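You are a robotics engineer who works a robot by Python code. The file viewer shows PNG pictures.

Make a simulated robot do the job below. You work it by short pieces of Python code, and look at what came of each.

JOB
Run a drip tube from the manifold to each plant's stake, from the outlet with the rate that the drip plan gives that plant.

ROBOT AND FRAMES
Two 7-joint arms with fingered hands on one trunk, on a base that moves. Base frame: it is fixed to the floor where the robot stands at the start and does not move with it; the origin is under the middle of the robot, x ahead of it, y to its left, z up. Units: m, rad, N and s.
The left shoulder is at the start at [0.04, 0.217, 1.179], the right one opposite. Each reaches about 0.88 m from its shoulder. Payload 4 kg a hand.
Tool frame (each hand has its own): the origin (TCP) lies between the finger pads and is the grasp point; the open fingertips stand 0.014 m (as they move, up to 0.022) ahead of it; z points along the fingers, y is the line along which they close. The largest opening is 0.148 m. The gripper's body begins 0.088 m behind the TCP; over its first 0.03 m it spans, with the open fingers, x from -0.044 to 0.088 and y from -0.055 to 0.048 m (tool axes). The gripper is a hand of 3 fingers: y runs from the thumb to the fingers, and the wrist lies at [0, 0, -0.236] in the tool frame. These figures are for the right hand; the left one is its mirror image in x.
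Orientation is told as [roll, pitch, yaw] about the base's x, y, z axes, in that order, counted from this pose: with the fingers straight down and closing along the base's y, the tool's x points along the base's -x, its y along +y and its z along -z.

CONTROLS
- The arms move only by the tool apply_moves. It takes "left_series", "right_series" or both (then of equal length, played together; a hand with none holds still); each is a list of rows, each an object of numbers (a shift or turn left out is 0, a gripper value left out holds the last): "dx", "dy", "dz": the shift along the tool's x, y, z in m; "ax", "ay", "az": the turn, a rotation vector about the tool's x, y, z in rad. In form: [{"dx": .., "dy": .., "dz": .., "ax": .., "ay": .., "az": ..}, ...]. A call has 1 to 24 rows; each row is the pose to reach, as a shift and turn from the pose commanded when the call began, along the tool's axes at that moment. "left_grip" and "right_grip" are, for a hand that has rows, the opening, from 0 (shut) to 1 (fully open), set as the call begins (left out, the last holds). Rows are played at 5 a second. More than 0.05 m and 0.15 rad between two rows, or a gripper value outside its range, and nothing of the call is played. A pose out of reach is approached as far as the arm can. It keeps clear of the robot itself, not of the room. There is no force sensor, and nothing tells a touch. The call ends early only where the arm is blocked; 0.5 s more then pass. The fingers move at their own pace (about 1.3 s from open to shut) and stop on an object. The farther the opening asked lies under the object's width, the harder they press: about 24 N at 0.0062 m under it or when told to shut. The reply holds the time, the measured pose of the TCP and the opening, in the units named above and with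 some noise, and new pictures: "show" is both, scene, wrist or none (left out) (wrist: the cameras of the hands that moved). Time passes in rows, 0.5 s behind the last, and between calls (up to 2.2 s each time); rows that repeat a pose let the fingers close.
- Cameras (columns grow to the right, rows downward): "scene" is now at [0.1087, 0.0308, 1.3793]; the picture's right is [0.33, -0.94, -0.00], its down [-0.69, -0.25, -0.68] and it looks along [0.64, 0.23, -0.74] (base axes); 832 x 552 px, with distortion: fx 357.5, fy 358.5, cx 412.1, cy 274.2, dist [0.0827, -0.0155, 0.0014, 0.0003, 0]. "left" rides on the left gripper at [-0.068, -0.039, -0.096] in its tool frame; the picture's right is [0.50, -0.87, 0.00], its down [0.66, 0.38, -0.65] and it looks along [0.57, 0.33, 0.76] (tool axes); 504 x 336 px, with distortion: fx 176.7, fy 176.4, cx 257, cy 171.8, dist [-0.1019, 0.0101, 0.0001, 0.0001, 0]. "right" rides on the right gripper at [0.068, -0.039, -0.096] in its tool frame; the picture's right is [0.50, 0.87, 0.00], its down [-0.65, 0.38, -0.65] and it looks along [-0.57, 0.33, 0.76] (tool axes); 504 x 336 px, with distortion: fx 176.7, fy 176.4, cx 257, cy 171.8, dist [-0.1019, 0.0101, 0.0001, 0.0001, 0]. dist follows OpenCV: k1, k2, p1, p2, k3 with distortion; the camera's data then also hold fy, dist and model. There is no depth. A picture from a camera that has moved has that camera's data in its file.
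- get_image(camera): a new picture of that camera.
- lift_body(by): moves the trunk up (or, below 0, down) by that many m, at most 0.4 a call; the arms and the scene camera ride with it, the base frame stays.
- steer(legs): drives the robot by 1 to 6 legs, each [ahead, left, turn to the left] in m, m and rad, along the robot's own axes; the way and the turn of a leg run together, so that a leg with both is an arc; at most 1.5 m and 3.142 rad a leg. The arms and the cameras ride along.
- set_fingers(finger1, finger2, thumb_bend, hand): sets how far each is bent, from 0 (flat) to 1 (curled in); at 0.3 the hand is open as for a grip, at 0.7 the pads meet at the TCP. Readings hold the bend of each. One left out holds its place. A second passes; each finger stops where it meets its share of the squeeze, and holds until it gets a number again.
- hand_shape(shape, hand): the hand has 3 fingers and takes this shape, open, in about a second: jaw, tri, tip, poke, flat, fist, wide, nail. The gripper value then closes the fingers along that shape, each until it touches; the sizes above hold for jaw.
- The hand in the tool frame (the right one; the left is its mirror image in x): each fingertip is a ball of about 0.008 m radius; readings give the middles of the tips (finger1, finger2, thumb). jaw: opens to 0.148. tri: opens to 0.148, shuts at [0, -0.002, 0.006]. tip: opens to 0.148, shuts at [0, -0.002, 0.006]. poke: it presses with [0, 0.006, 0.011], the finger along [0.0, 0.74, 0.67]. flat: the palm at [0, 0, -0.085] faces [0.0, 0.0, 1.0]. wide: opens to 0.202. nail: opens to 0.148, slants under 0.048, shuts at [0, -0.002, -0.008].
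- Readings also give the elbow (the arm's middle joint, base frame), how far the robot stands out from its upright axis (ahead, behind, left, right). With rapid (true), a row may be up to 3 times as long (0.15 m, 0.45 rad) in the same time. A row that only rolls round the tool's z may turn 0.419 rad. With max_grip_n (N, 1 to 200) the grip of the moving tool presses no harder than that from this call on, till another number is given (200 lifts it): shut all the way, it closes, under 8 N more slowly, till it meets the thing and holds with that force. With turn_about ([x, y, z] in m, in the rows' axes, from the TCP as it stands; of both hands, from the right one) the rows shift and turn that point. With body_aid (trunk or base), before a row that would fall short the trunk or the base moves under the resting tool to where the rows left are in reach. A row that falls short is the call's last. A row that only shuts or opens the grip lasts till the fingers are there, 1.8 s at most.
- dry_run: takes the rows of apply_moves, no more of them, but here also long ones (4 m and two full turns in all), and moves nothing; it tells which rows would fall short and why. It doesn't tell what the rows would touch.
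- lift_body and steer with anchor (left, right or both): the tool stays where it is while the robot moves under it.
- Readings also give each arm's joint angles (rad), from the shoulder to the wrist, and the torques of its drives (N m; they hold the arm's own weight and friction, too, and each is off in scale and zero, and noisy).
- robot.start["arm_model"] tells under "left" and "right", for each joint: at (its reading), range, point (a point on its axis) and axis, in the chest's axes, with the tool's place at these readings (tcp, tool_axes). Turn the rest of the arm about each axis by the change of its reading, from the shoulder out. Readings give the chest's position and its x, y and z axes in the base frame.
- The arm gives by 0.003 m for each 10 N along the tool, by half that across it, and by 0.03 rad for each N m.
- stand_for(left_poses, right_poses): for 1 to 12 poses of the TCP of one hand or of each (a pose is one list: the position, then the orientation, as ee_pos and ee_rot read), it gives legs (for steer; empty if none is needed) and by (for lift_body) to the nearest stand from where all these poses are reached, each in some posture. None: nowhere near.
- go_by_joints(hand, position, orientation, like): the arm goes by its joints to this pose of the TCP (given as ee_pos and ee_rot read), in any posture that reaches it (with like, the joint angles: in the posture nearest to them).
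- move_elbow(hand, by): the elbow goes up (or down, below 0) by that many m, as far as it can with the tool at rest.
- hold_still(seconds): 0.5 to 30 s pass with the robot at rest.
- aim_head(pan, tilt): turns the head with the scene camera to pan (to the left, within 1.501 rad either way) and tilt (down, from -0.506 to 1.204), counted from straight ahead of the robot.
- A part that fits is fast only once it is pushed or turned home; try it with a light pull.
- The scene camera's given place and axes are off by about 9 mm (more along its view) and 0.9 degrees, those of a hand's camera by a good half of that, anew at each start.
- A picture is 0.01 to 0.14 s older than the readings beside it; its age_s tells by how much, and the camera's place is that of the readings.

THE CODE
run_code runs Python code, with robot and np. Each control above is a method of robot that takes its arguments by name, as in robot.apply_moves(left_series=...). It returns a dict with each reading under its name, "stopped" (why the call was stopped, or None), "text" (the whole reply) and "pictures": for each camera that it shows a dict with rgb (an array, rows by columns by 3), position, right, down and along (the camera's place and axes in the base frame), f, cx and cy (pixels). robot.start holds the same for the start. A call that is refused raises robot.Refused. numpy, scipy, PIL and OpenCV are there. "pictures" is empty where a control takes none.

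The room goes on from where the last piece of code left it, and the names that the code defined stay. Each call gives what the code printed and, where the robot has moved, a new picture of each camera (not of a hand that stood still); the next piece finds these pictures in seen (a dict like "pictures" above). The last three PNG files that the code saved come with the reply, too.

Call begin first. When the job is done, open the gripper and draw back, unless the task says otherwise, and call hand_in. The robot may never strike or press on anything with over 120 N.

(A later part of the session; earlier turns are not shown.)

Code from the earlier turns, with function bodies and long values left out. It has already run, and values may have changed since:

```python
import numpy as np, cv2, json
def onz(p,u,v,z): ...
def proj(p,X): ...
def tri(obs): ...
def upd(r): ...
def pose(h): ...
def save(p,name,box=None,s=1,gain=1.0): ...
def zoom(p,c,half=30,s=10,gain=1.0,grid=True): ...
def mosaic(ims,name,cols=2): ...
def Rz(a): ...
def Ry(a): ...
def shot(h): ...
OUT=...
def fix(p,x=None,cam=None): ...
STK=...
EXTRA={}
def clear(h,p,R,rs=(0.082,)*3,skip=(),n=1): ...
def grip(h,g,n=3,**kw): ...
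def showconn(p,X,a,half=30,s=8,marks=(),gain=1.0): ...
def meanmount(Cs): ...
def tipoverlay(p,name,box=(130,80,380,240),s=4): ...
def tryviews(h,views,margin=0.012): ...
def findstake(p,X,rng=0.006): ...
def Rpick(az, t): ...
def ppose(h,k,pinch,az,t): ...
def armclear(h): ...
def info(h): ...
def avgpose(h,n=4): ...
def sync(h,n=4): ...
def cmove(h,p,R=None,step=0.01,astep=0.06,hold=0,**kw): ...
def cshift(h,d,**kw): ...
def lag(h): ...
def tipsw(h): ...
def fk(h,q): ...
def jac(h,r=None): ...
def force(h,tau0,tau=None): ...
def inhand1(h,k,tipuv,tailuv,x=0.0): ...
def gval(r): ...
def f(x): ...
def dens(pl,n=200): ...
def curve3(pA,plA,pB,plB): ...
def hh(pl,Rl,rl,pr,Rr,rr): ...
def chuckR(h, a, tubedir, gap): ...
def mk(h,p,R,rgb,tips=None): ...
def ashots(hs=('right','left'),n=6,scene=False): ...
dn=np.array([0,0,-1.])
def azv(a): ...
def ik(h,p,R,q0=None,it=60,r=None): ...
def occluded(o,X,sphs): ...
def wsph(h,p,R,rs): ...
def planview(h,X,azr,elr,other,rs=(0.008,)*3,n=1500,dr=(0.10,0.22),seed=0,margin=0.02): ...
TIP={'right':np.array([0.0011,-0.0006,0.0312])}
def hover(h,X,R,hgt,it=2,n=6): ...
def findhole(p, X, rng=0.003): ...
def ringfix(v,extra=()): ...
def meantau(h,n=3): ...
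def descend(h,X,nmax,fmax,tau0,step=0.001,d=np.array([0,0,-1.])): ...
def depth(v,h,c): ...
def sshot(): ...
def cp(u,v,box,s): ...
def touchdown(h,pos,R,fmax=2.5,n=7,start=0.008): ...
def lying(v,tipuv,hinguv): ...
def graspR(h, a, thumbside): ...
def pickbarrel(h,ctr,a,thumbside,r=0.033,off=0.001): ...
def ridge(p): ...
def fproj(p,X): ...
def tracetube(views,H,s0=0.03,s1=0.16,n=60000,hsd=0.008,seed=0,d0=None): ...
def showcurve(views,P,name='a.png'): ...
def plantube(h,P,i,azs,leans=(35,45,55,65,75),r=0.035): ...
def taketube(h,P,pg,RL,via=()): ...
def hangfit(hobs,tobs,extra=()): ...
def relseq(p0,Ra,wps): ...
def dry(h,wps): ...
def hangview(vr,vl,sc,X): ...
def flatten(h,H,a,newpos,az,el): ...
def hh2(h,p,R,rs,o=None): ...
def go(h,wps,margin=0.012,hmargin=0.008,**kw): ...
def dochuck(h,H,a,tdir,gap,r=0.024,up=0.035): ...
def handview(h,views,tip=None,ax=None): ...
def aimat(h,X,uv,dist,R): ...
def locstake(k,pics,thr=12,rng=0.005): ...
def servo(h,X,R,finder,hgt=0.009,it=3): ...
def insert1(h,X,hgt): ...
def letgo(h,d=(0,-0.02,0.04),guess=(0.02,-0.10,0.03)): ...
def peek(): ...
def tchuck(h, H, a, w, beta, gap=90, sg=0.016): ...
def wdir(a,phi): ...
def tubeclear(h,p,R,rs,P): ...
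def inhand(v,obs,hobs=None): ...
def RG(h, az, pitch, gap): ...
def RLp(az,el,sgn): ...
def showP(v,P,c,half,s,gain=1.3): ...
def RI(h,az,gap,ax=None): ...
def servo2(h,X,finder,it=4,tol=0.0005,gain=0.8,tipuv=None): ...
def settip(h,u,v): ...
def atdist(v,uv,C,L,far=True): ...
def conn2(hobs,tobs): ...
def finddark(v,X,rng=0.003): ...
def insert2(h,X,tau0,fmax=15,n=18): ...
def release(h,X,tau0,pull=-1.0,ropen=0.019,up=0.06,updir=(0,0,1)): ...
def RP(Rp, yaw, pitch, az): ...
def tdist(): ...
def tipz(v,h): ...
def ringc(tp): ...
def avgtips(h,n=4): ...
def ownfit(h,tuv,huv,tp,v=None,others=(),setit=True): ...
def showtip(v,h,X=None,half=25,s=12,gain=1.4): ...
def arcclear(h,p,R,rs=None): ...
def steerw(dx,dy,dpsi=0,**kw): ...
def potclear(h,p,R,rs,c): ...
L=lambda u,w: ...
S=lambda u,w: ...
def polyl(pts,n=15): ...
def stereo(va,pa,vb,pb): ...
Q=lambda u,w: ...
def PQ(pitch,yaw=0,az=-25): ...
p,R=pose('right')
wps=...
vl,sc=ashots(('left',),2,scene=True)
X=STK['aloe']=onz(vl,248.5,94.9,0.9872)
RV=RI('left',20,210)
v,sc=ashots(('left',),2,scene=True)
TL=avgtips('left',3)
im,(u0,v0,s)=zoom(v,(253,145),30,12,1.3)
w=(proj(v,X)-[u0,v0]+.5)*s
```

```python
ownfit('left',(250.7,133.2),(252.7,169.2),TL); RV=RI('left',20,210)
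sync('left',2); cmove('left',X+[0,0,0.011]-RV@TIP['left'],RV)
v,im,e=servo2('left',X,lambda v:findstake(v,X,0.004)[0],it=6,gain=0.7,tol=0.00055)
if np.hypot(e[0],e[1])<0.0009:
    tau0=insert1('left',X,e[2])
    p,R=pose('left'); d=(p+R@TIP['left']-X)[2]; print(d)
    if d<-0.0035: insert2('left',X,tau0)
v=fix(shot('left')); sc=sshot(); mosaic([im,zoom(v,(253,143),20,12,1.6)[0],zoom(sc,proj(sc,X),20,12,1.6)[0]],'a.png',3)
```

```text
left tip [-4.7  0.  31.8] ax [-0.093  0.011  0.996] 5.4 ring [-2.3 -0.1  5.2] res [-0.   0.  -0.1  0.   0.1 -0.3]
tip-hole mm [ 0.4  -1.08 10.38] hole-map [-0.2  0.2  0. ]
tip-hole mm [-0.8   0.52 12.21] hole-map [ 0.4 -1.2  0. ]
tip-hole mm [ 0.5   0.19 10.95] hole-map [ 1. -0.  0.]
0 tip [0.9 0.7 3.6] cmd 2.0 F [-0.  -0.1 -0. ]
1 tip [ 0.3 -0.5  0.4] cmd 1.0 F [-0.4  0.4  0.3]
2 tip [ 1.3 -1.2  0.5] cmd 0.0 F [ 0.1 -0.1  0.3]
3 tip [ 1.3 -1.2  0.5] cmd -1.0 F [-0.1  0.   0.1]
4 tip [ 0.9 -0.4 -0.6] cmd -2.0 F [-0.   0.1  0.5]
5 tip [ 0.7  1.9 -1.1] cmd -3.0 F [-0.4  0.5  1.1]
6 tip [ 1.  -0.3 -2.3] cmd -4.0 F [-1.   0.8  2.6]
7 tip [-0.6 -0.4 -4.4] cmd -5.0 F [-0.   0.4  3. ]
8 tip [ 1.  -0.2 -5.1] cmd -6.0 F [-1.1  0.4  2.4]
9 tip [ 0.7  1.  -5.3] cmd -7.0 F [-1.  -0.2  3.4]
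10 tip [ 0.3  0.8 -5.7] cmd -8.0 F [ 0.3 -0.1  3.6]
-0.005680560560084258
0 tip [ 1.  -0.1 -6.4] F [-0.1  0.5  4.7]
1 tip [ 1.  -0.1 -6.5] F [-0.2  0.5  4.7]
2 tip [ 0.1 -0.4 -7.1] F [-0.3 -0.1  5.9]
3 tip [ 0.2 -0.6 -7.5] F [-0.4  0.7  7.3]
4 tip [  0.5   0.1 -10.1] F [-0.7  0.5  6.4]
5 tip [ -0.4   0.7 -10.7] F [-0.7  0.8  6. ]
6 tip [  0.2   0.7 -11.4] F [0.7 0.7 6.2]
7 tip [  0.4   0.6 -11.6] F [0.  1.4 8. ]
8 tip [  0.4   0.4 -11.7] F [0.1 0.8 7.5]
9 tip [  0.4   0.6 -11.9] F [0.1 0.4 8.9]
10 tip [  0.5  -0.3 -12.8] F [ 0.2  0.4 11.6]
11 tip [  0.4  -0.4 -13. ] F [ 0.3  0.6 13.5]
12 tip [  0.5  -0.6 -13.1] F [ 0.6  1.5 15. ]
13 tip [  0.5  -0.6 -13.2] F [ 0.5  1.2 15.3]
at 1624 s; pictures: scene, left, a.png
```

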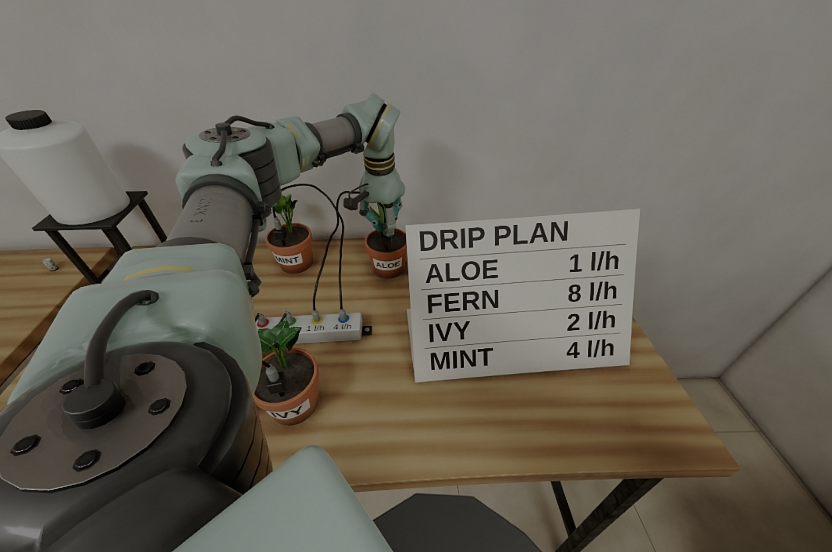

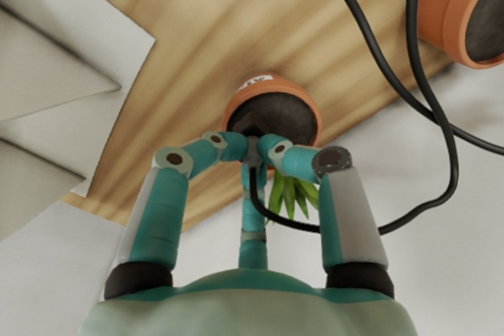

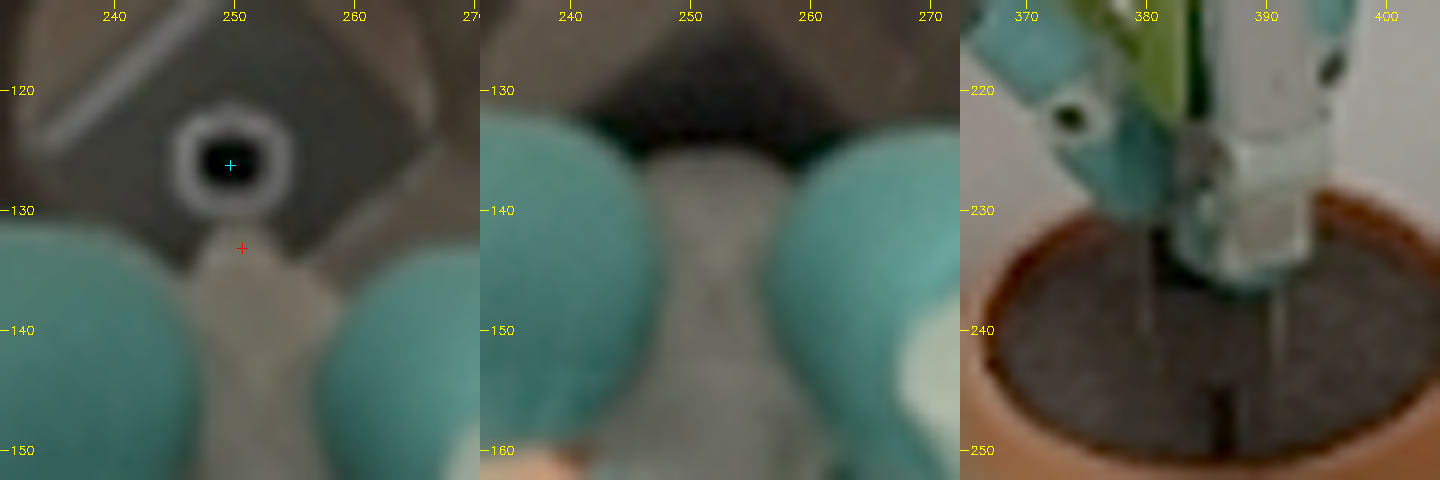

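```python
release('left',X,tau0,pull=-0.6,up=0.055,updir=(-0.12,0.0,1))
EXTRA['plug_aloe']=(X[:2],0.008,X[2],X[2]+0.04)
```

```text
tip [  0.4  -0.4 -12.9] F [-0.1  0.1  7.9]
tip [  0.7  -0.4 -12.7] F [-0.3  0.8  6.5]
tip [  0.6  -0.3 -12.6] F [-0.2 -0.7  4.2]
tip [  0.4  -0.3 -12.4] F [ 1.  -0.2  2.6]
tip [  1.    0.7 -11.4] F [-0.6 -1.9 -0.1]
tip [  0.8   0.6 -11.5] F [ 0.4 -0.9 -0.4]
tip [  0.7   0.5 -11.4] F [-0.1 -0.3 -3.1]
eased [[-0.014, 0.0062, 0.005], [0.0099, 0.006, 0.0055], [-0.0001, -0.0126, 0.0061]]
open [[-0.0172, 0.0093, 0.0065], [0.0179, 0.0098, 0.0058], [0.0004, -0.0192, 0.0067]]
at 1645 s; pictures: scene, left, a.png
```

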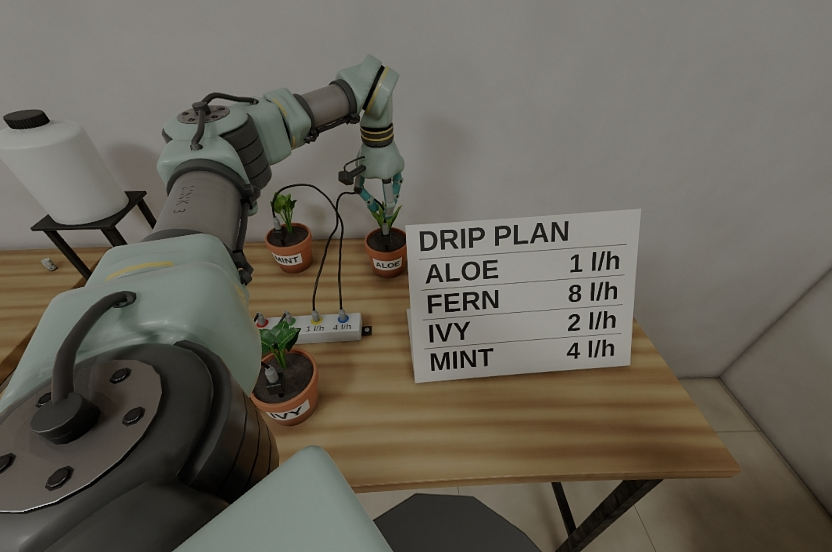

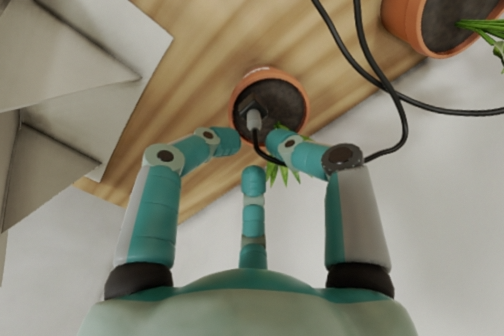

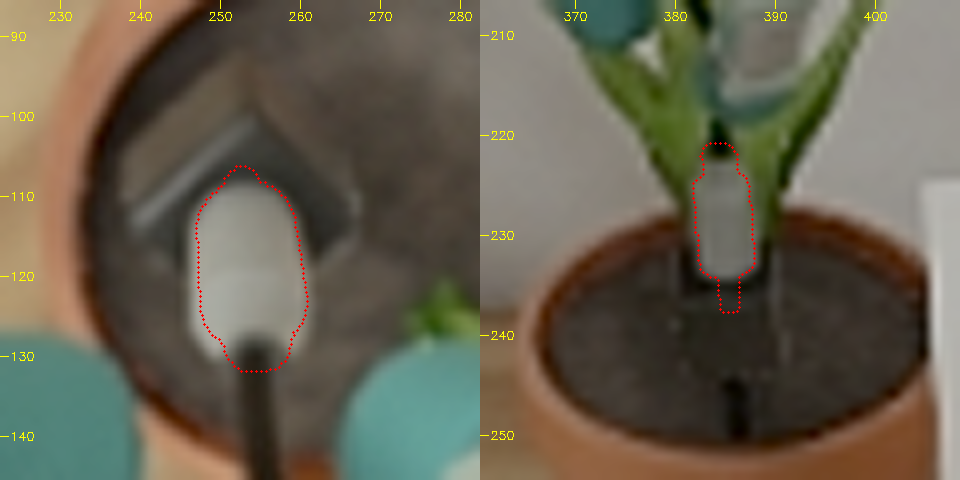

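```python
p,R=pose('left'); go('left',[(p+[-0.022,-0.006,0.025],Ry(-4)@R),(p+[-0.04,-0.005,0.09],Ry(-14)@R),(p+[-0.07,0.0,0.17],Ry(-28)@R)],step=0.012); info('left')
vl,sc=ashots(('left',),2,scene=True); save(sc,'s.png',(230,130,450,350),4,1.4); save(vl,'l.png',None,2,1.1)
```

```text
left [0.8019, 0.0384, 1.2326] q [1.958, 1.4, -1.508, 1.881, -2.77, 2.265, 1.78] elbow [0.5955, 0.2865, 1.3183] arm (0.2159, 'plant_fern') hand (0.1174, 'board', 'f13')
at 1650 s; pictures: scene, left, s.png, l.png
```

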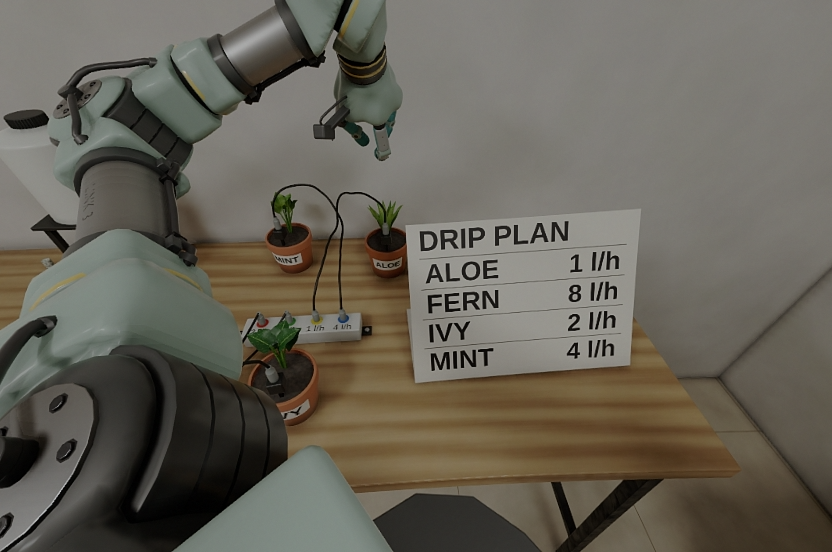

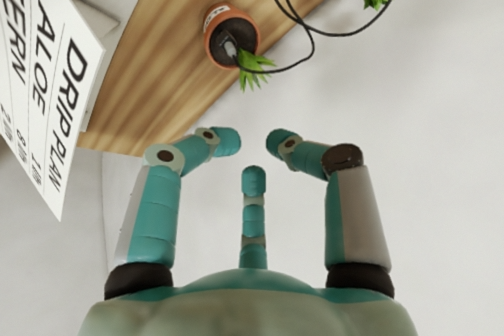

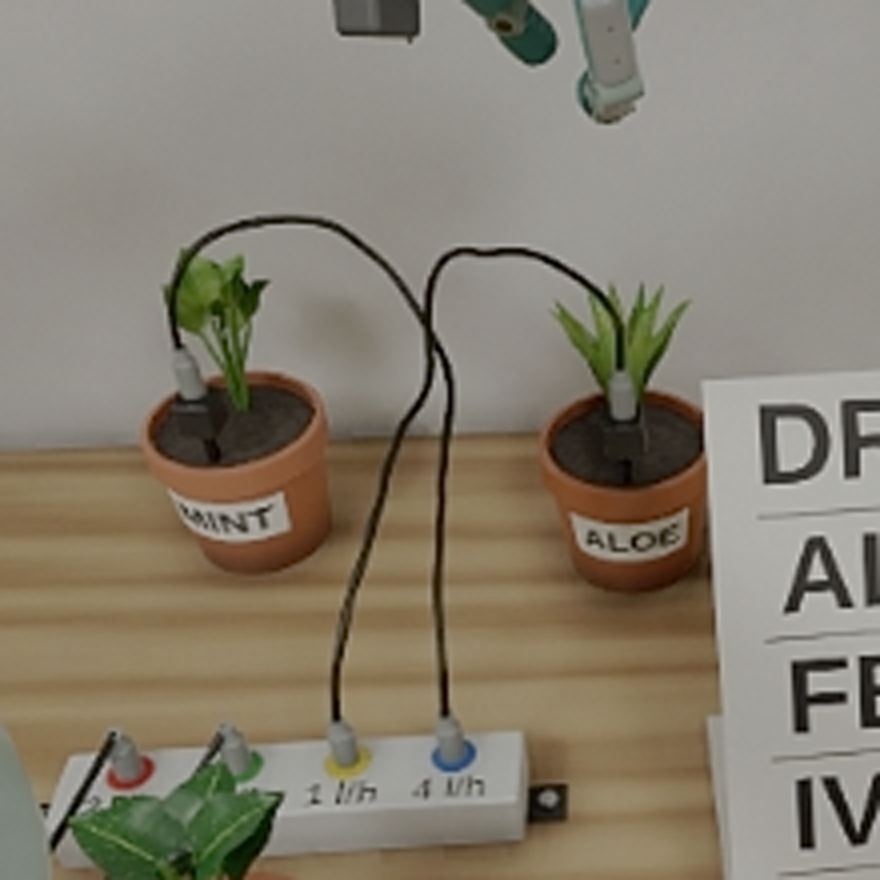

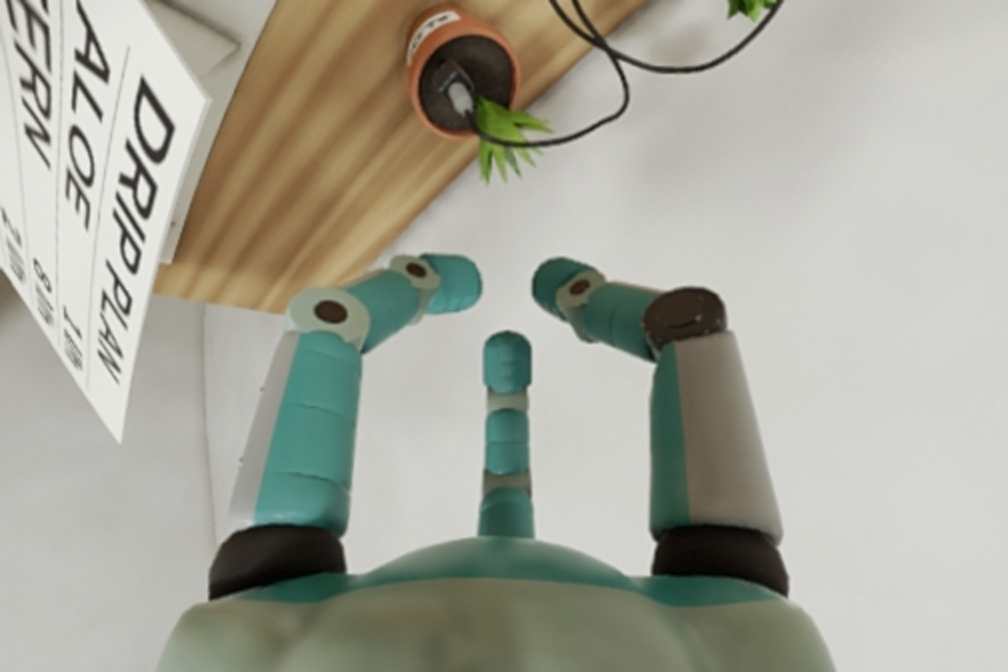

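```python
p,R=pose('left'); upd(robot.lift_body(by=0.04)); p,R=pose('left')
go('left',[(np.array([0.70,0.05,1.30]),RG('left',-30,-40,210))],step=0.02,astep=0.1); info('left')
steerw(0,0,0.864); steerw(0,0.27); info('left'); info('right')
r=upd(robot.aim_head(pan=0.0,tilt=0.85)); sc=sshot(); save(sc,'s.png',(300,140,640,440),3,1.4)
```

```text
left [0.7002, 0.049, 1.3002] q [2.119, 1.642, -1.4, 2.26, -2.45, 2.136, 1.168] elbow [0.5484, 0.358, 1.3226] arm (0.2176, 'plant_fern') hand (0.1694, 'board', 'f19')
None [0.0816, 0.0066, 0.012]
None [0.0799, 0.2755, 0.009]
left [0.4487, 0.7769, 1.3026] q [2.119, 1.642, -1.4, 2.26, -2.45, 2.138, 1.169] elbow [0.1153, 0.8615, 1.3214] arm (0.4733, 'table') hand (0.2909, 'column', 'palm')
right [0.4984, -0.0364, 1.3598] q [2.66, 0.902, -2.079, 2.0, -1.881, 2.037, -1.312] elbow [0.2505, -0.2083, 1.5315] arm (0.4864, 'board') hand (0.2503, 'column', 'th3')
at 1660 s; pictures: scene, right, left, s.png
```

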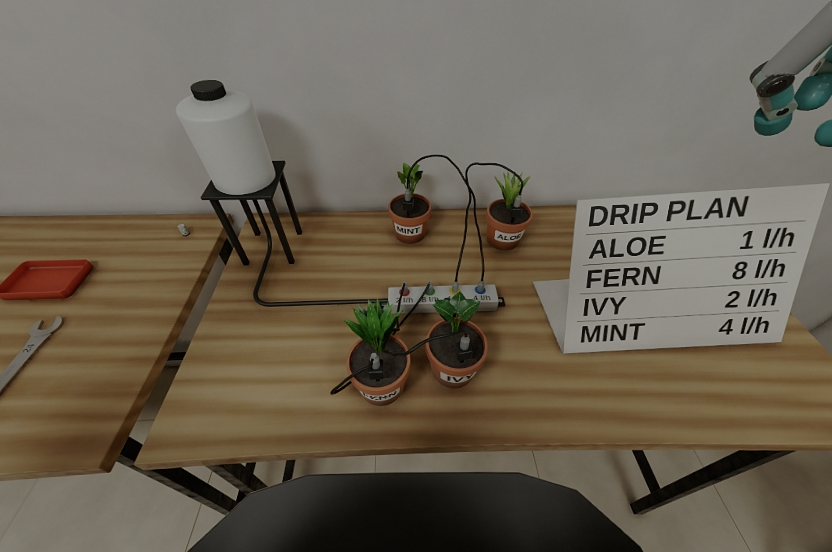

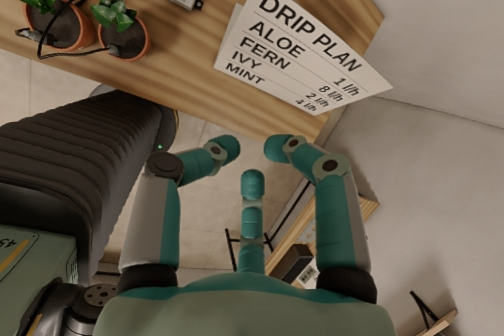

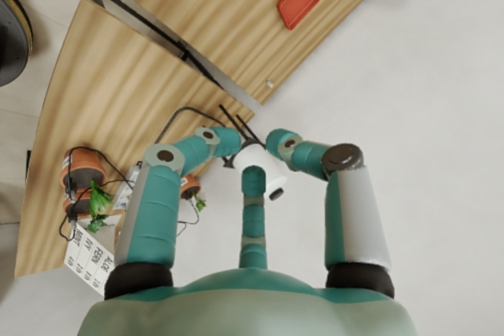

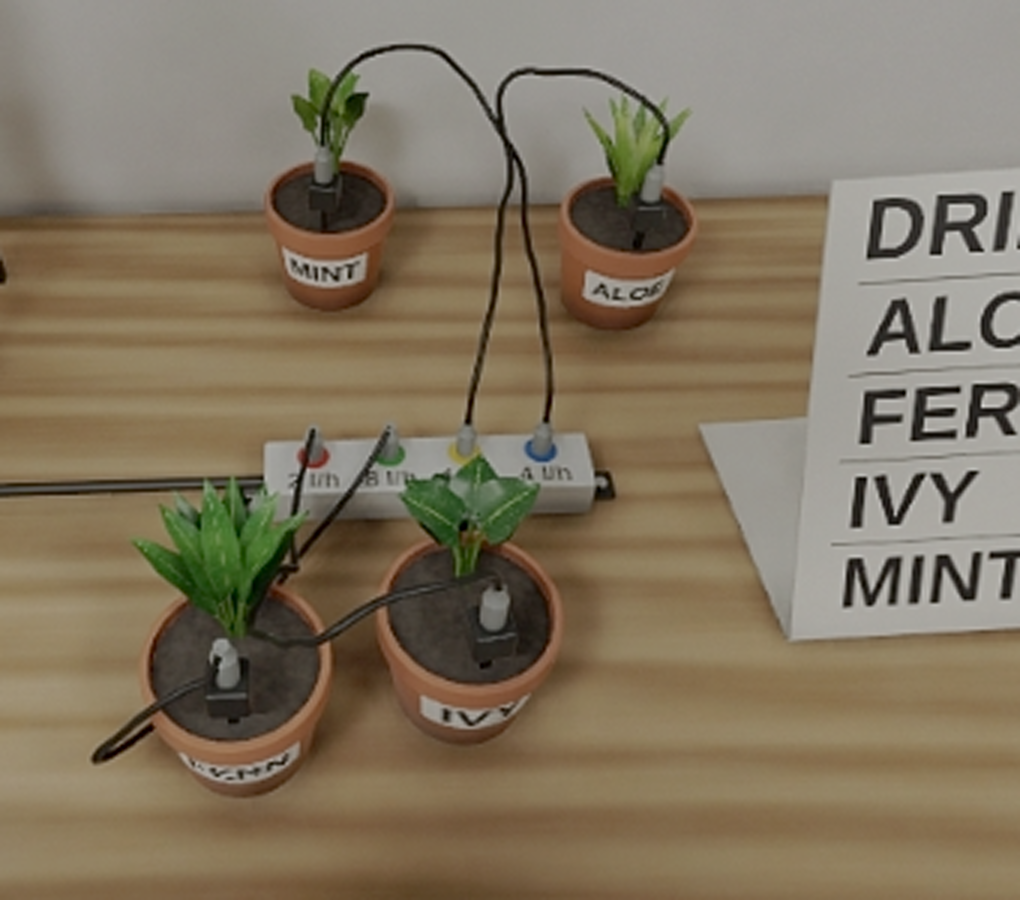

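```python
EXTRA['loopB']=(np.array([0.45,0.385]),0.06,0.85,1.02); EXTRA['loopA']=(np.array([0.47,0.25]),0.07,0.95,1.09)
EXTRA['archCD']=(np.array([0.85,0.16]),0.13,0.9,1.13)
grip('left',gval(0.008),2,max_grip_n=200); grip('right',gval(0.008),2,max_grip_n=200)
go('left',[(np.array([0.50,0.62,1.22]),RG('left',-50,-45,210))],step=0.03,astep=0.12); info('left')
rl=planview('left',STK['fern']+[0,0,0.005],(70,130),(2,12),None,n=4000,dr=(0.13,0.24))
rr_=planview('right',STK['ivy']+[0,0,0.005],(-130,-80),(2,12),None,n=4000,dr=(0.12,0.22))
```

```text
left [0.5018, 0.6194, 1.2179] q [1.927, 1.585, -1.676, 2.114, -1.511, 1.225, 0.332] elbow [0.139, 0.8601, 1.3215] arm (0.3669, 'tank') hand (0.2023, 'column', 'f23')
[  0.164 101.492   4.232] [0.4911 0.3965 1.0659] [ 1.36  0.85 -2.94] [ 0.78  1.15 -1.38  2.08 -0.03  0.33 -0.04] [0.2422 0.8162 1.1972]
[ 0.173 76.675 11.672] [0.5388 0.389  1.0819] [0.96 1.27 2.98] [ 0.81  1.09 -1.28  2.04 -0.46  0.23  0.08] [0.2636 0.804  1.1893]
[ 0.175 87.278 11.575] [0.4971 0.3886 1.0703] [0.96 1.03 2.79] [ 1.16  1.12 -1.66  2.03 -0.49  0.44  0.21] [0.2861 0.8093 1.2397]
[ 0.173 87.875  8.692] [0.4523 0.3977 1.0772] [1.26 1.   2.64] [ 1.3   1.01 -1.86  1.78 -0.45  1.12 -0.21] [0.3253 0.7876 1.25  ]
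[  0.124 -88.746  10.2  ] [0.4346 0.1477 0.9309] [-0.77 -0.22  2.8 ] [ 1.29  1.03 -2.05  2.11 -1.79  0.35 -0.31] [ 0.3231 -0.2372  1.2445]
[  0.135 -86.998   9.139] [0.4694 0.1444 0.9169] [-1.01  0.13  2.9 ] [ 1.22  1.01 -2.15  1.98 -2.08 -0.14 -0.2 ] [ 0.32   -0.2347  1.2279]
[  0.147 -95.092  11.251] [0.4561 0.1298 0.9182] [-0.86  0.08  2.71] [ 0.95  1.11 -1.77  2.17 -2.83  0.38  0.36] [ 0.2727 -0.2536  1.203 ]
[  0.155 -96.48   11.913] [0.4908 0.1211 0.9138] [-1.01  0.41  2.67] [ 0.24  1.03 -0.99  2.09 -2.83  0.33 -0.16] [ 0.19   -0.2402  1.1185]
at 1667 s; pictures: scene, right, left
```

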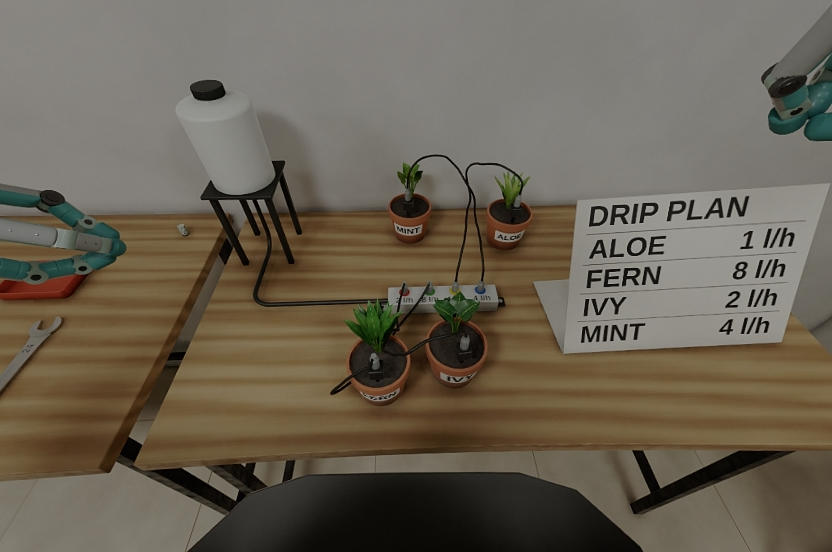

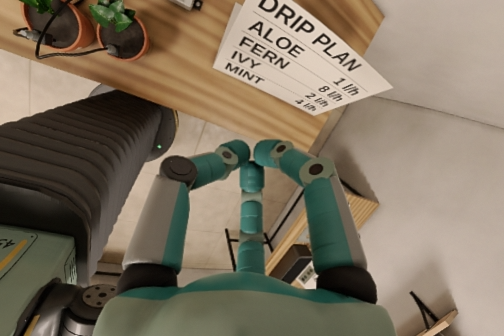

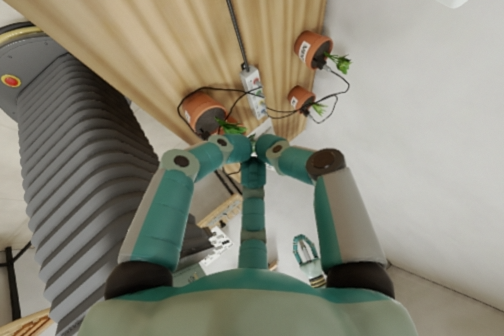

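```python
pv,Rv=rl[0][4],rl[0][5]
go('left',[(pv+[0.0,0.10,0.08],Rv),(pv,Rv)],step=0.02,astep=0.1,margin=0.015); info('left')
M=np.diag([1,-1,1.]); Rm=Rz(-12)@M@Rv@np.diag([-1,1,1.]); pm=STK['ivy']+Rz(-12)@M@(pv-STK['fern'])+[0,-0.02,0]
print(clear('right',pm,Rm,(0.008,)*3),ik('right',pm,Rm))
try:
    go('right',[(np.array([0.48,0.02,1.25]),RG('right',90,-35,210)),(pm+[0,-0.06,0.08],Rm),(pm,Rm)],step=0.02,astep=0.1,margin=0.012); info('right')
except RuntimeError as ex: print(ex)
vr,vl=ashots(n=2)
def side(v,X,half=24,s=10,gain=1.3): return zoom(v,proj(v,X+[0,0,0.012]),half,s,gain)[0]
mosaic([side(vl,STK['fern'],30,9),side(vr,STK['ivy'],30,9)],'a.png',2)
```

```text
left [0.4893, 0.3972, 1.066] q [1.014, 1.168, -1.7, 2.094, 0.403, 0.372, -0.482] elbow [0.2575, 0.8154, 1.2271] arm (0.1319, 'loopB') hand (0.0218, 'loopB', 'th4')
(0.0534, 'loopA', 'f19') (array([ 1.4786, -0.3714, -2.5356,  2.4833, -2.8323,  2.6847, -0.4754]), np.float64(0.6527183997174124), array([0.4525, 0.2093, 1.2667]))
right [0.5106, 0.1158, 1.0658] q [0.939, 1.258, -1.663, 2.145, 1.014, 0.367, -1.072] elbow [0.2341, -0.2794, 1.2349] arm (0.1879, 'table') hand (0.0513, 'loopA', 'f19')
at 1682 s; pictures: scene, right, left, a.png
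```

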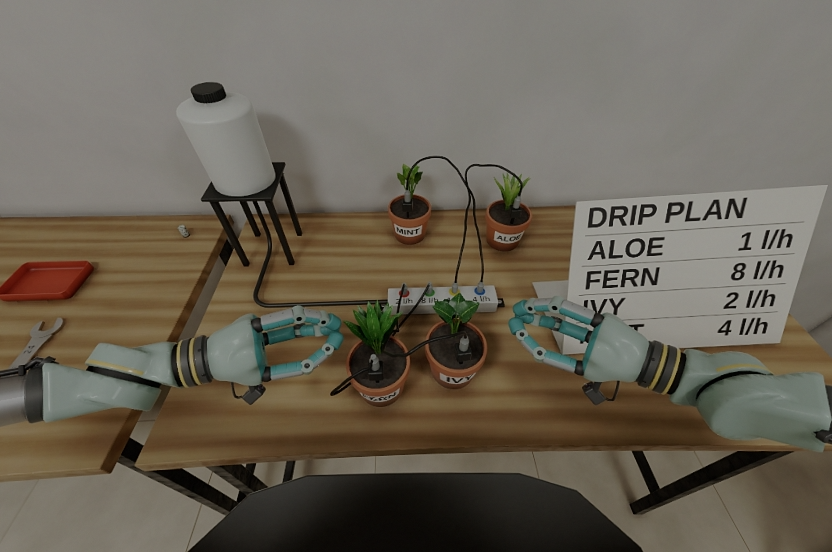

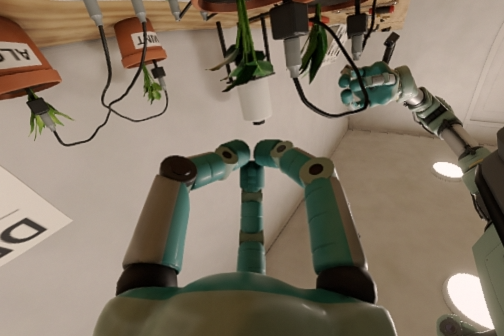

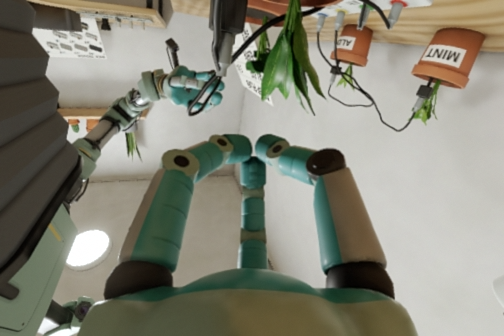

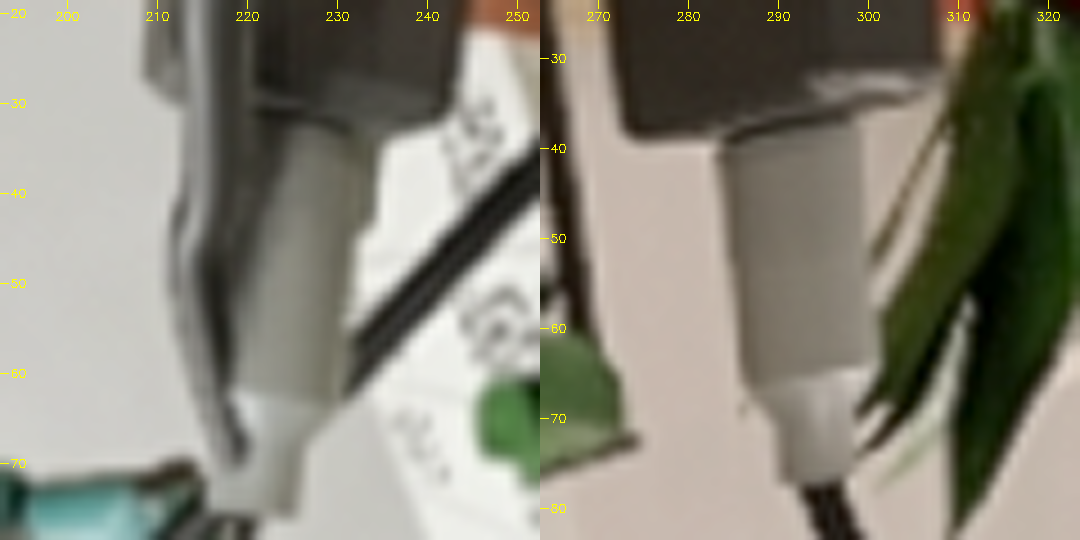

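```python
ra=planview('left',OUT['red']+[0,-0.02,0.005],(95,135),(8,20),None,n=5000,dr=(0.13,0.22),margin=0.02)
print(); rb=planview('right',OUT['blue']+[0,0.02,0.005],(-150,-115),(8,22),None,n=6000,dr=(0.12,0.22),margin=0.018)
print(); rc=planview('left',STK['mint']+[0,0,0.005],(115,150),(2,12),None,n=5000,dr=(0.13,0.26),margin=0.02)
print(); rd=planview('right',STK['aloe']+[0,0,0.005],(-190,-170),(2,14),None,n=6000,dr=(0.18,0.33),margin=0.018)
```

```text
[  0.13  118.364  10.798] [0.7018 0.2922 0.9741] [ 1.44  0.58 -2.96] [ 1.16  0.37 -1.97  0.83  0.22  1.07 -0.07] [0.4352 0.5999 1.1696]
[ 0.134 99.651  9.417] [0.7253 0.2972 0.9615] [1.21 0.8  3.14] [ 1.2   0.31 -2.02  0.71  0.13  1.04 -0.16] [0.4455 0.5804 1.1792]
[  0.136 113.915  10.607] [0.6899 0.2894 0.9685] [ 1.2   0.91 -3.13] [ 1.18  0.46 -1.91  1.07  0.22  0.75 -0.31] [0.4291 0.6305 1.1825]
[  0.131 114.093   9.7  ] [0.7434 0.3151 0.9526] [ 1.17  0.69 -2.73] [ 1.08  0.5  -1.7   1.2   0.72  0.22 -0.32] [0.4126 0.6428 1.1609]

[   0.121 -133.293    9.983] [0.6761 0.1771 0.9633] [ 0.9  -1.11  0.14] [ 1.21  0.7  -1.98  1.36  0.57  0.55 -0.8 ] [ 0.3981 -0.1536  1.2053]
[   0.129 -141.212    9.401] [0.676  0.1739 0.9658] [ 1.08 -0.98 -0.12] [ 1.19  0.73 -1.95  1.41  0.72  0.5  -0.77] [ 0.3912 -0.1605  1.2018]
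[   0.135 -142.7     15.996] [0.6791 0.1782 0.9622] [ 1.04 -0.71 -0.04] [ 1.41  0.62 -2.27  1.33  0.64  0.61 -0.35] [ 0.4281 -0.1311  1.2508]
[   0.137 -140.801    8.823] [0.6684 0.1679 0.9681] [ 1.11 -1.   -0.13] [ 1.17  0.75 -1.93  1.43  0.69  0.52 -0.78] [ 0.3841 -0.1678  1.1997]

[  0.137 118.917   9.056] [0.9367 0.3472 1.0754] [ 1.25  1.12 -2.34] [ 1.25  0.01 -1.76  0.19  0.6   0.42 -0.33] [0.4647 0.4707 1.2003]
[  0.139 116.732   4.664] [0.9364 0.3454 1.0635] [ 1.11  1.28 -2.45] [ 1.2  -0.   -1.45  0.19  0.45  0.36 -0.61] [0.4612 0.4638 1.1922]

[   0.278 -173.753    7.689] [0.6946 0.0987 1.0699] [ 0.83 -1.01 -0.17] [ 0.89  0.96 -1.15  1.79  1.16 -0.35 -0.95] [ 0.3141 -0.2221  1.1837]
[   0.287 -172.765   10.272] [0.6952 0.0855 1.0839] [ 0.68 -1.11 -0.16] [ 1.68  0.91 -2.27  1.91  2.41  0.54 -2.33] [ 0.3674 -0.2136  1.3265]
[   0.26  -170.144    9.939] [0.7052 0.08   0.9715] [-1.09 -0.21  1.51] [ 0.7   0.69 -1.14  1.83  0.22 -1.21 -1.29] [ 0.3267 -0.1516  1.1004]
[   0.288 -180.309    2.717] [0.7006 0.0927 1.06  ] [ 1.12 -0.96 -0.7 ] [ 1.26  0.94 -1.82  1.88  2.44  0.64 -2.37] [ 0.3496 -0.2172  1.2395]
at 1682 s; pictures: none, as the robot has not moved
```

```python
def backed(c,d): v=azv(c[2])*np.cos(np.radians(c[3]))+np.array([0,0,np.sin(np.radians(c[3]))]); return c[4]+v*d,c[5]
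p,R=pose('left'); pM,RM=backed(rc[0],0.09); pM=pM+[-0.07,-0.0,0.0]; RM=Rz(12)@RM; print(pM,clear('left',pM,RM))
go('left',[(p+[0.03,0.07,0.07],R),(np.array([0.70,0.44,1.12]),RM),(pM,RM)],step=0.02,astep=0.1,margin=0.015); info('left')
p,R=pose('right'); pA,RA=backed(rd[0],0.02); print(pA,clear('right',pA,RA))
go('right',[(p+[0,-0.01,0.09],R),(pA+[-0.05,0,0.06],RA),(pA,RA)],step=0.02,astep=0.1,margin=0.015); info('right')
vr,vl=ashots(n=2)
mosaic([side(vl,STK['mint'],24,11),side(vr,STK['aloe'],24,11)],'a.png',2)
```

```text
[0.8237 0.425  1.0896] (0.0552, 'tank', 'th6')
left [0.8242, 0.4238, 1.088] q [0.714, 0.433, -0.716, 1.504, 0.168, -0.599, -0.255] elbow [0.3563, 0.6324, 1.0798] arm (0.0807, 'plant_fern') hand (0.0807, 'plant_fern', 'body-0.24')
[0.6749 0.0965 1.0726] (0.0135, 'board', 'th3')
right [0.6739, 0.0959, 1.0722] q [0.771, 0.988, -1.011, 1.89, 1.112, -0.417, -0.892] elbow [0.291, -0.2285, 1.1749] arm (0.1408, 'board') hand (0.0356, 'board', 'th3')
at 1692 s; pictures: scene, right, left, a.png
```

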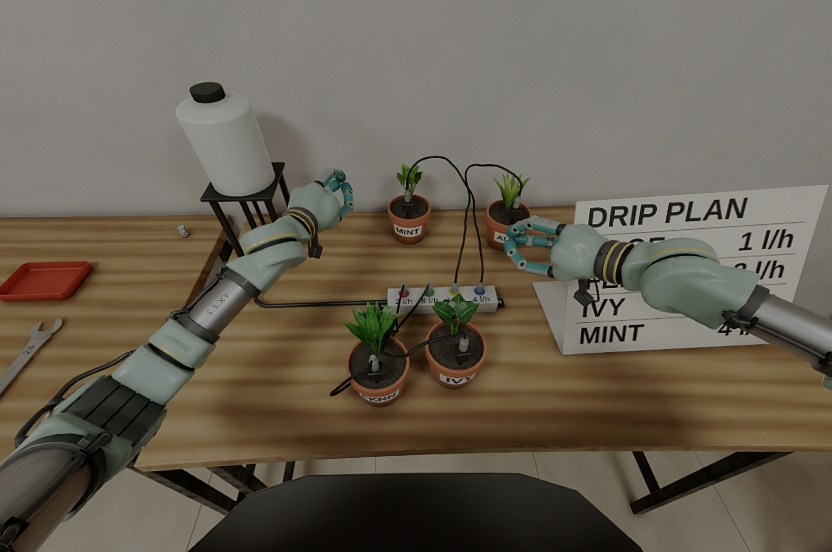

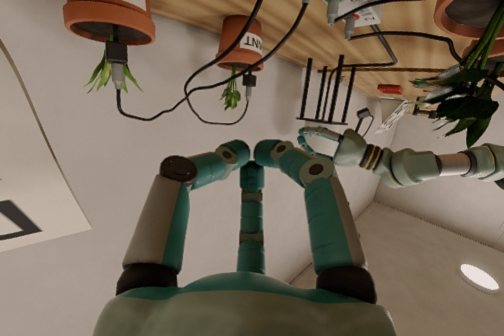

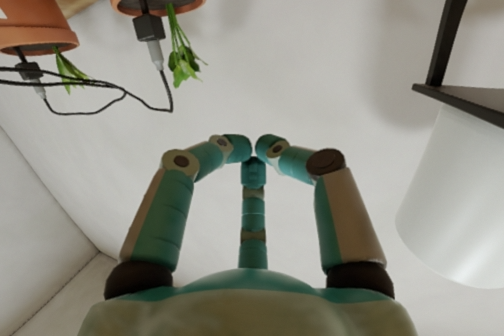

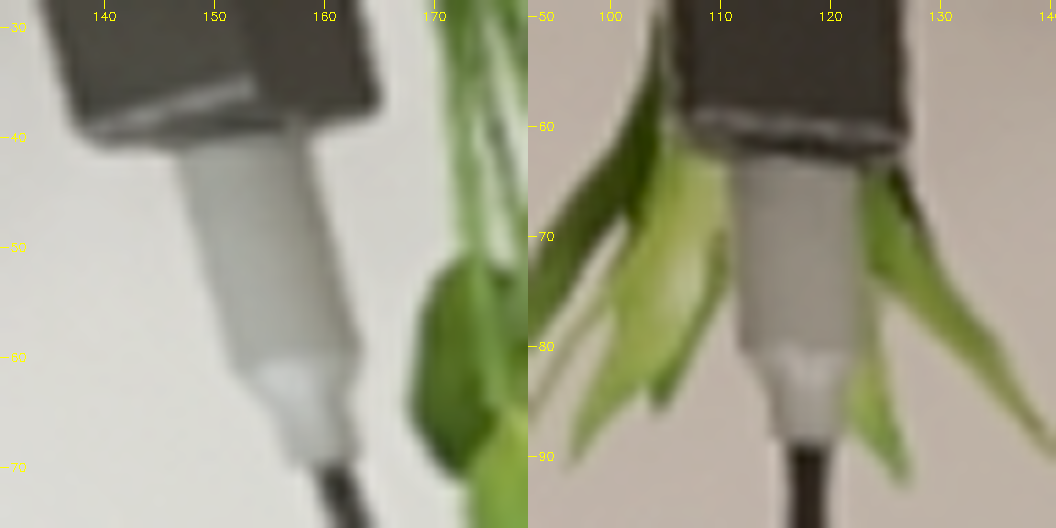

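```python
p,R=pose('left'); go('left',[(np.array([0.70,0.44,1.12]),R)],step=0.02); upd(robot.move_elbow(hand='left',by=0.12)); info('left')
pM,RM=backed(ra[2],0.08); pM=pM+[0.005,0,0.01]; print(pM,clear('left',pM,RM,(0.008,)*3))
go('left',[(pM+[0,0.02,0.08],RM),(pM+[0,0,0.03],RM)],step=0.015,astep=0.1,margin=0.015); info('left')
if armclear('left')[0]>0.045: go('left',[(pM,RM)],step=0.015,margin=0.015); info('left')
p,R=pose('right'); pA,RA=backed(rb[0],0.09); pA=pA+[0,-0.01,0.01]; print(pA,clear('right',pA,RA,(0.008,)*3))
go('right',[(p+[-0.05,0,0.01],R),(pA+[0,0,0.04],RA)],step=0.015,astep=0.1,margin=0.015); info('right')
if armclear('right')[0]>0.05: go('right',[(pA,RA)],step=0.015,margin=0.015); info('right')
vr,vl=ashots(n=2)
mosaic([side(vl,OUT['red'],22,10),side(vl,OUT['green'],22,10),side(vr,OUT['yellow'],22,10),side(vr,OUT['blue'],22,10)],'a.png',4)
```

```text
left [0.6998, 0.4407, 1.119] q [0.948, 0.845, -1.325, 2.063, -0.012, -1.052, 0.623] elbow [0.3367, 0.7484, 1.1695] arm (0.0868, 'loopB') hand (0.0801, 'plant_fern', 'cam')
[0.6631 0.3613 0.9932] (0.0322, 'plant_fern', 'f13')
left [0.6629, 0.3629, 1.0212] q [1.049, 0.745, -1.496, 1.381, -0.386, 0.675, 0.159] elbow [0.3672, 0.7182, 1.1785] arm (0.1315, 'loopB') hand (0.0323, 'plant_fern', 'f13')
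left [0.6633, 0.3611, 0.9941] q [0.993, 0.707, -1.473, 1.304, -0.391, 0.717, 0.093] elbow [0.3679, 0.7111, 1.1607] arm (0.1246, 'loopB') hand (0.0315, 'plant_fern', 'f13')
[0.6153 0.1026 0.9889] (0.0163, 'board', 'cam')
right [0.6162, 0.1021, 1.0278] q [0.499, 0.932, -0.744, 1.714, 2.306, -0.67, -2.244] elbow [0.2565, -0.2191, 1.1264] arm (0.1114, 'board') hand (0.0348, 'board', 'cam')
right [0.6145, 0.1047, 0.9893] q [0.424, 0.862, -0.693, 1.627, 2.332, -0.716, -2.356] elbow [0.2508, -0.2038, 1.1] arm (0.0938, 'board') hand (0.0166, 'board', 'cam')
at 1705 s; pictures: scene, right, left, a.png
```

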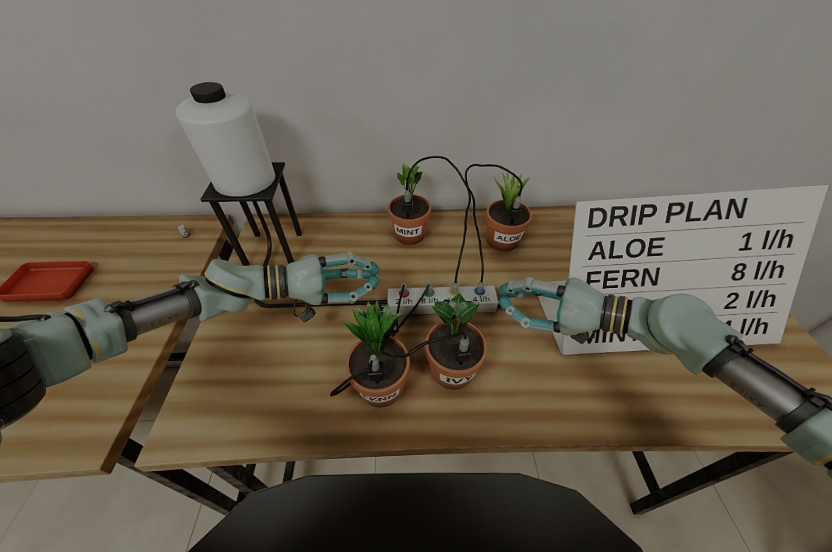

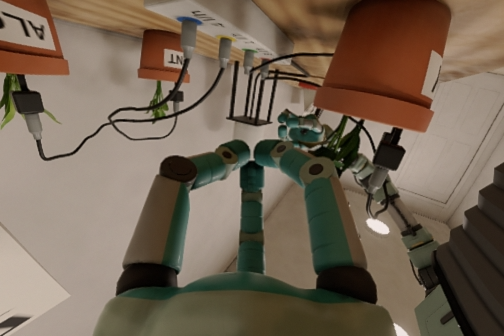

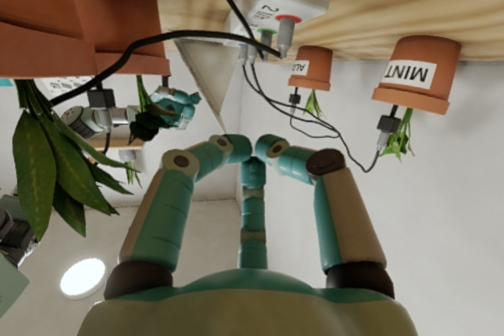

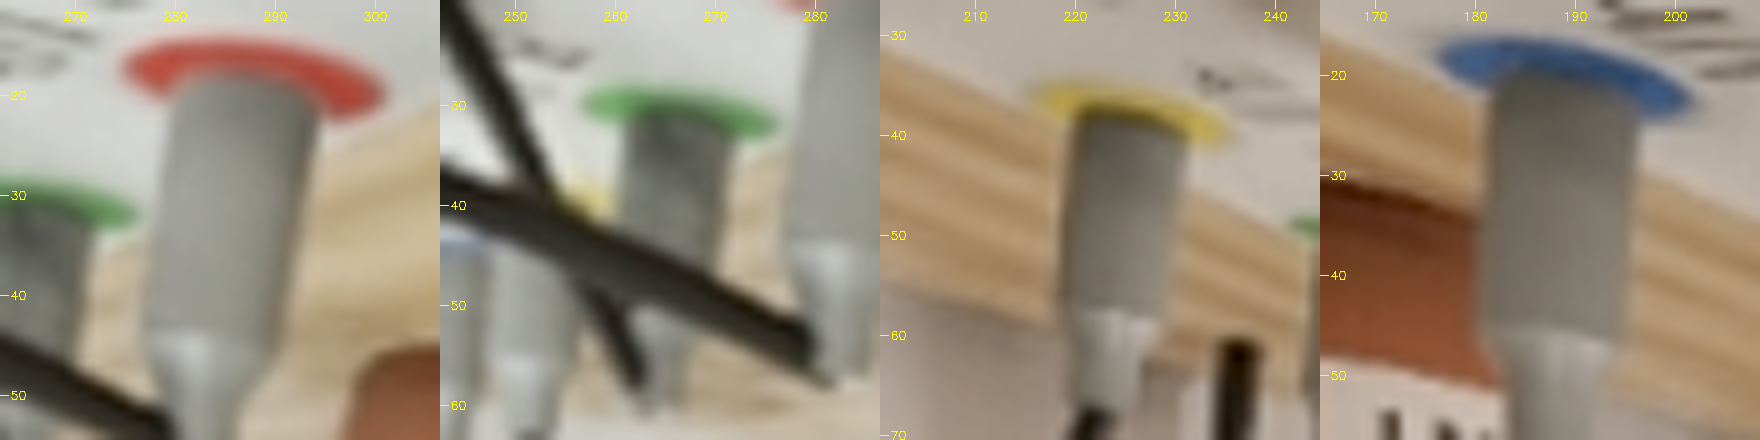

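```python
p,R=pose('right'); go('right',[(p+[-0.01,0.0,0.06],R),(p+[-0.06,-0.01,0.18],R)],step=0.015,margin=0.012)
upd(robot.move_elbow(hand='right',by=0.1))
p,R=pose('right'); go('right',[(np.array([0.50,-0.02,1.28]),R)],step=0.02); info('right')
p,R=pose('left'); go('left',[(p+[0,0.03,0.10],R),(np.array([0.56,0.56,1.26]),R)],step=0.02,margin=0.012); info('left')
grip('left',1.0,3); grip('right',1.0,3)
steerw(-0.12,0); upd(robot.hold_still(seconds=8)); info('left'); info('right')
r=upd(robot.aim_head(pan=0.0,tilt=0.7)); sc=sshot()
c=proj(sc,np.array([0.7,0.18,0.95])); save(sc,'s.png',(int(c[0])-150,int(c[1])-130,int(c[0])+300,int(c[1])+150),3,1.4)
mosaic([showconn(sc,X_,dn,16,10,gain=1.5) for X_ in [OUT[k] for k in ('red','green','yellow','blue')]+[STK[k] for k in ('ivy','fern','aloe','mint')]],'a.png',4)
```

```text
right [0.4988, -0.02, 1.282] q [1.758, 1.655, -1.648, 2.075, 2.871, -0.873, -2.07] elbow [0.1249, -0.3075, 1.3164] arm (0.3451, 'board') hand (0.1841, 'column', 'f13')
left [0.5613, 0.5611, 1.2593] q [1.482, 1.375, -1.487, 1.726, -0.59, 1.1, 0.494] elbow [0.2179, 0.8438, 1.3143] arm (0.2685, 'tank') hand (0.2249, 'tank', 'th3')
None [-0.0378, 0.2729, 0.01]
left [0.4416, 0.5613, 1.2578] q [1.48, 1.374, -1.487, 1.724, -0.59, 1.101, 0.492] elbow [0.0956, 0.846, 1.3147] arm (0.3867, 'tank') hand (0.188, 'column', 'f16')
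right [0.3783, -0.0173, 1.2798] q [1.756, 1.653, -1.648, 2.07, 2.875, -0.876, -2.072] elbow [0.0039, -0.3082, 1.3178] arm (0.4466, 'loopA') hand (0.1405, 'column', 'f16')
at 1733 s; pictures: scene, right, left, s.png, a.png
```

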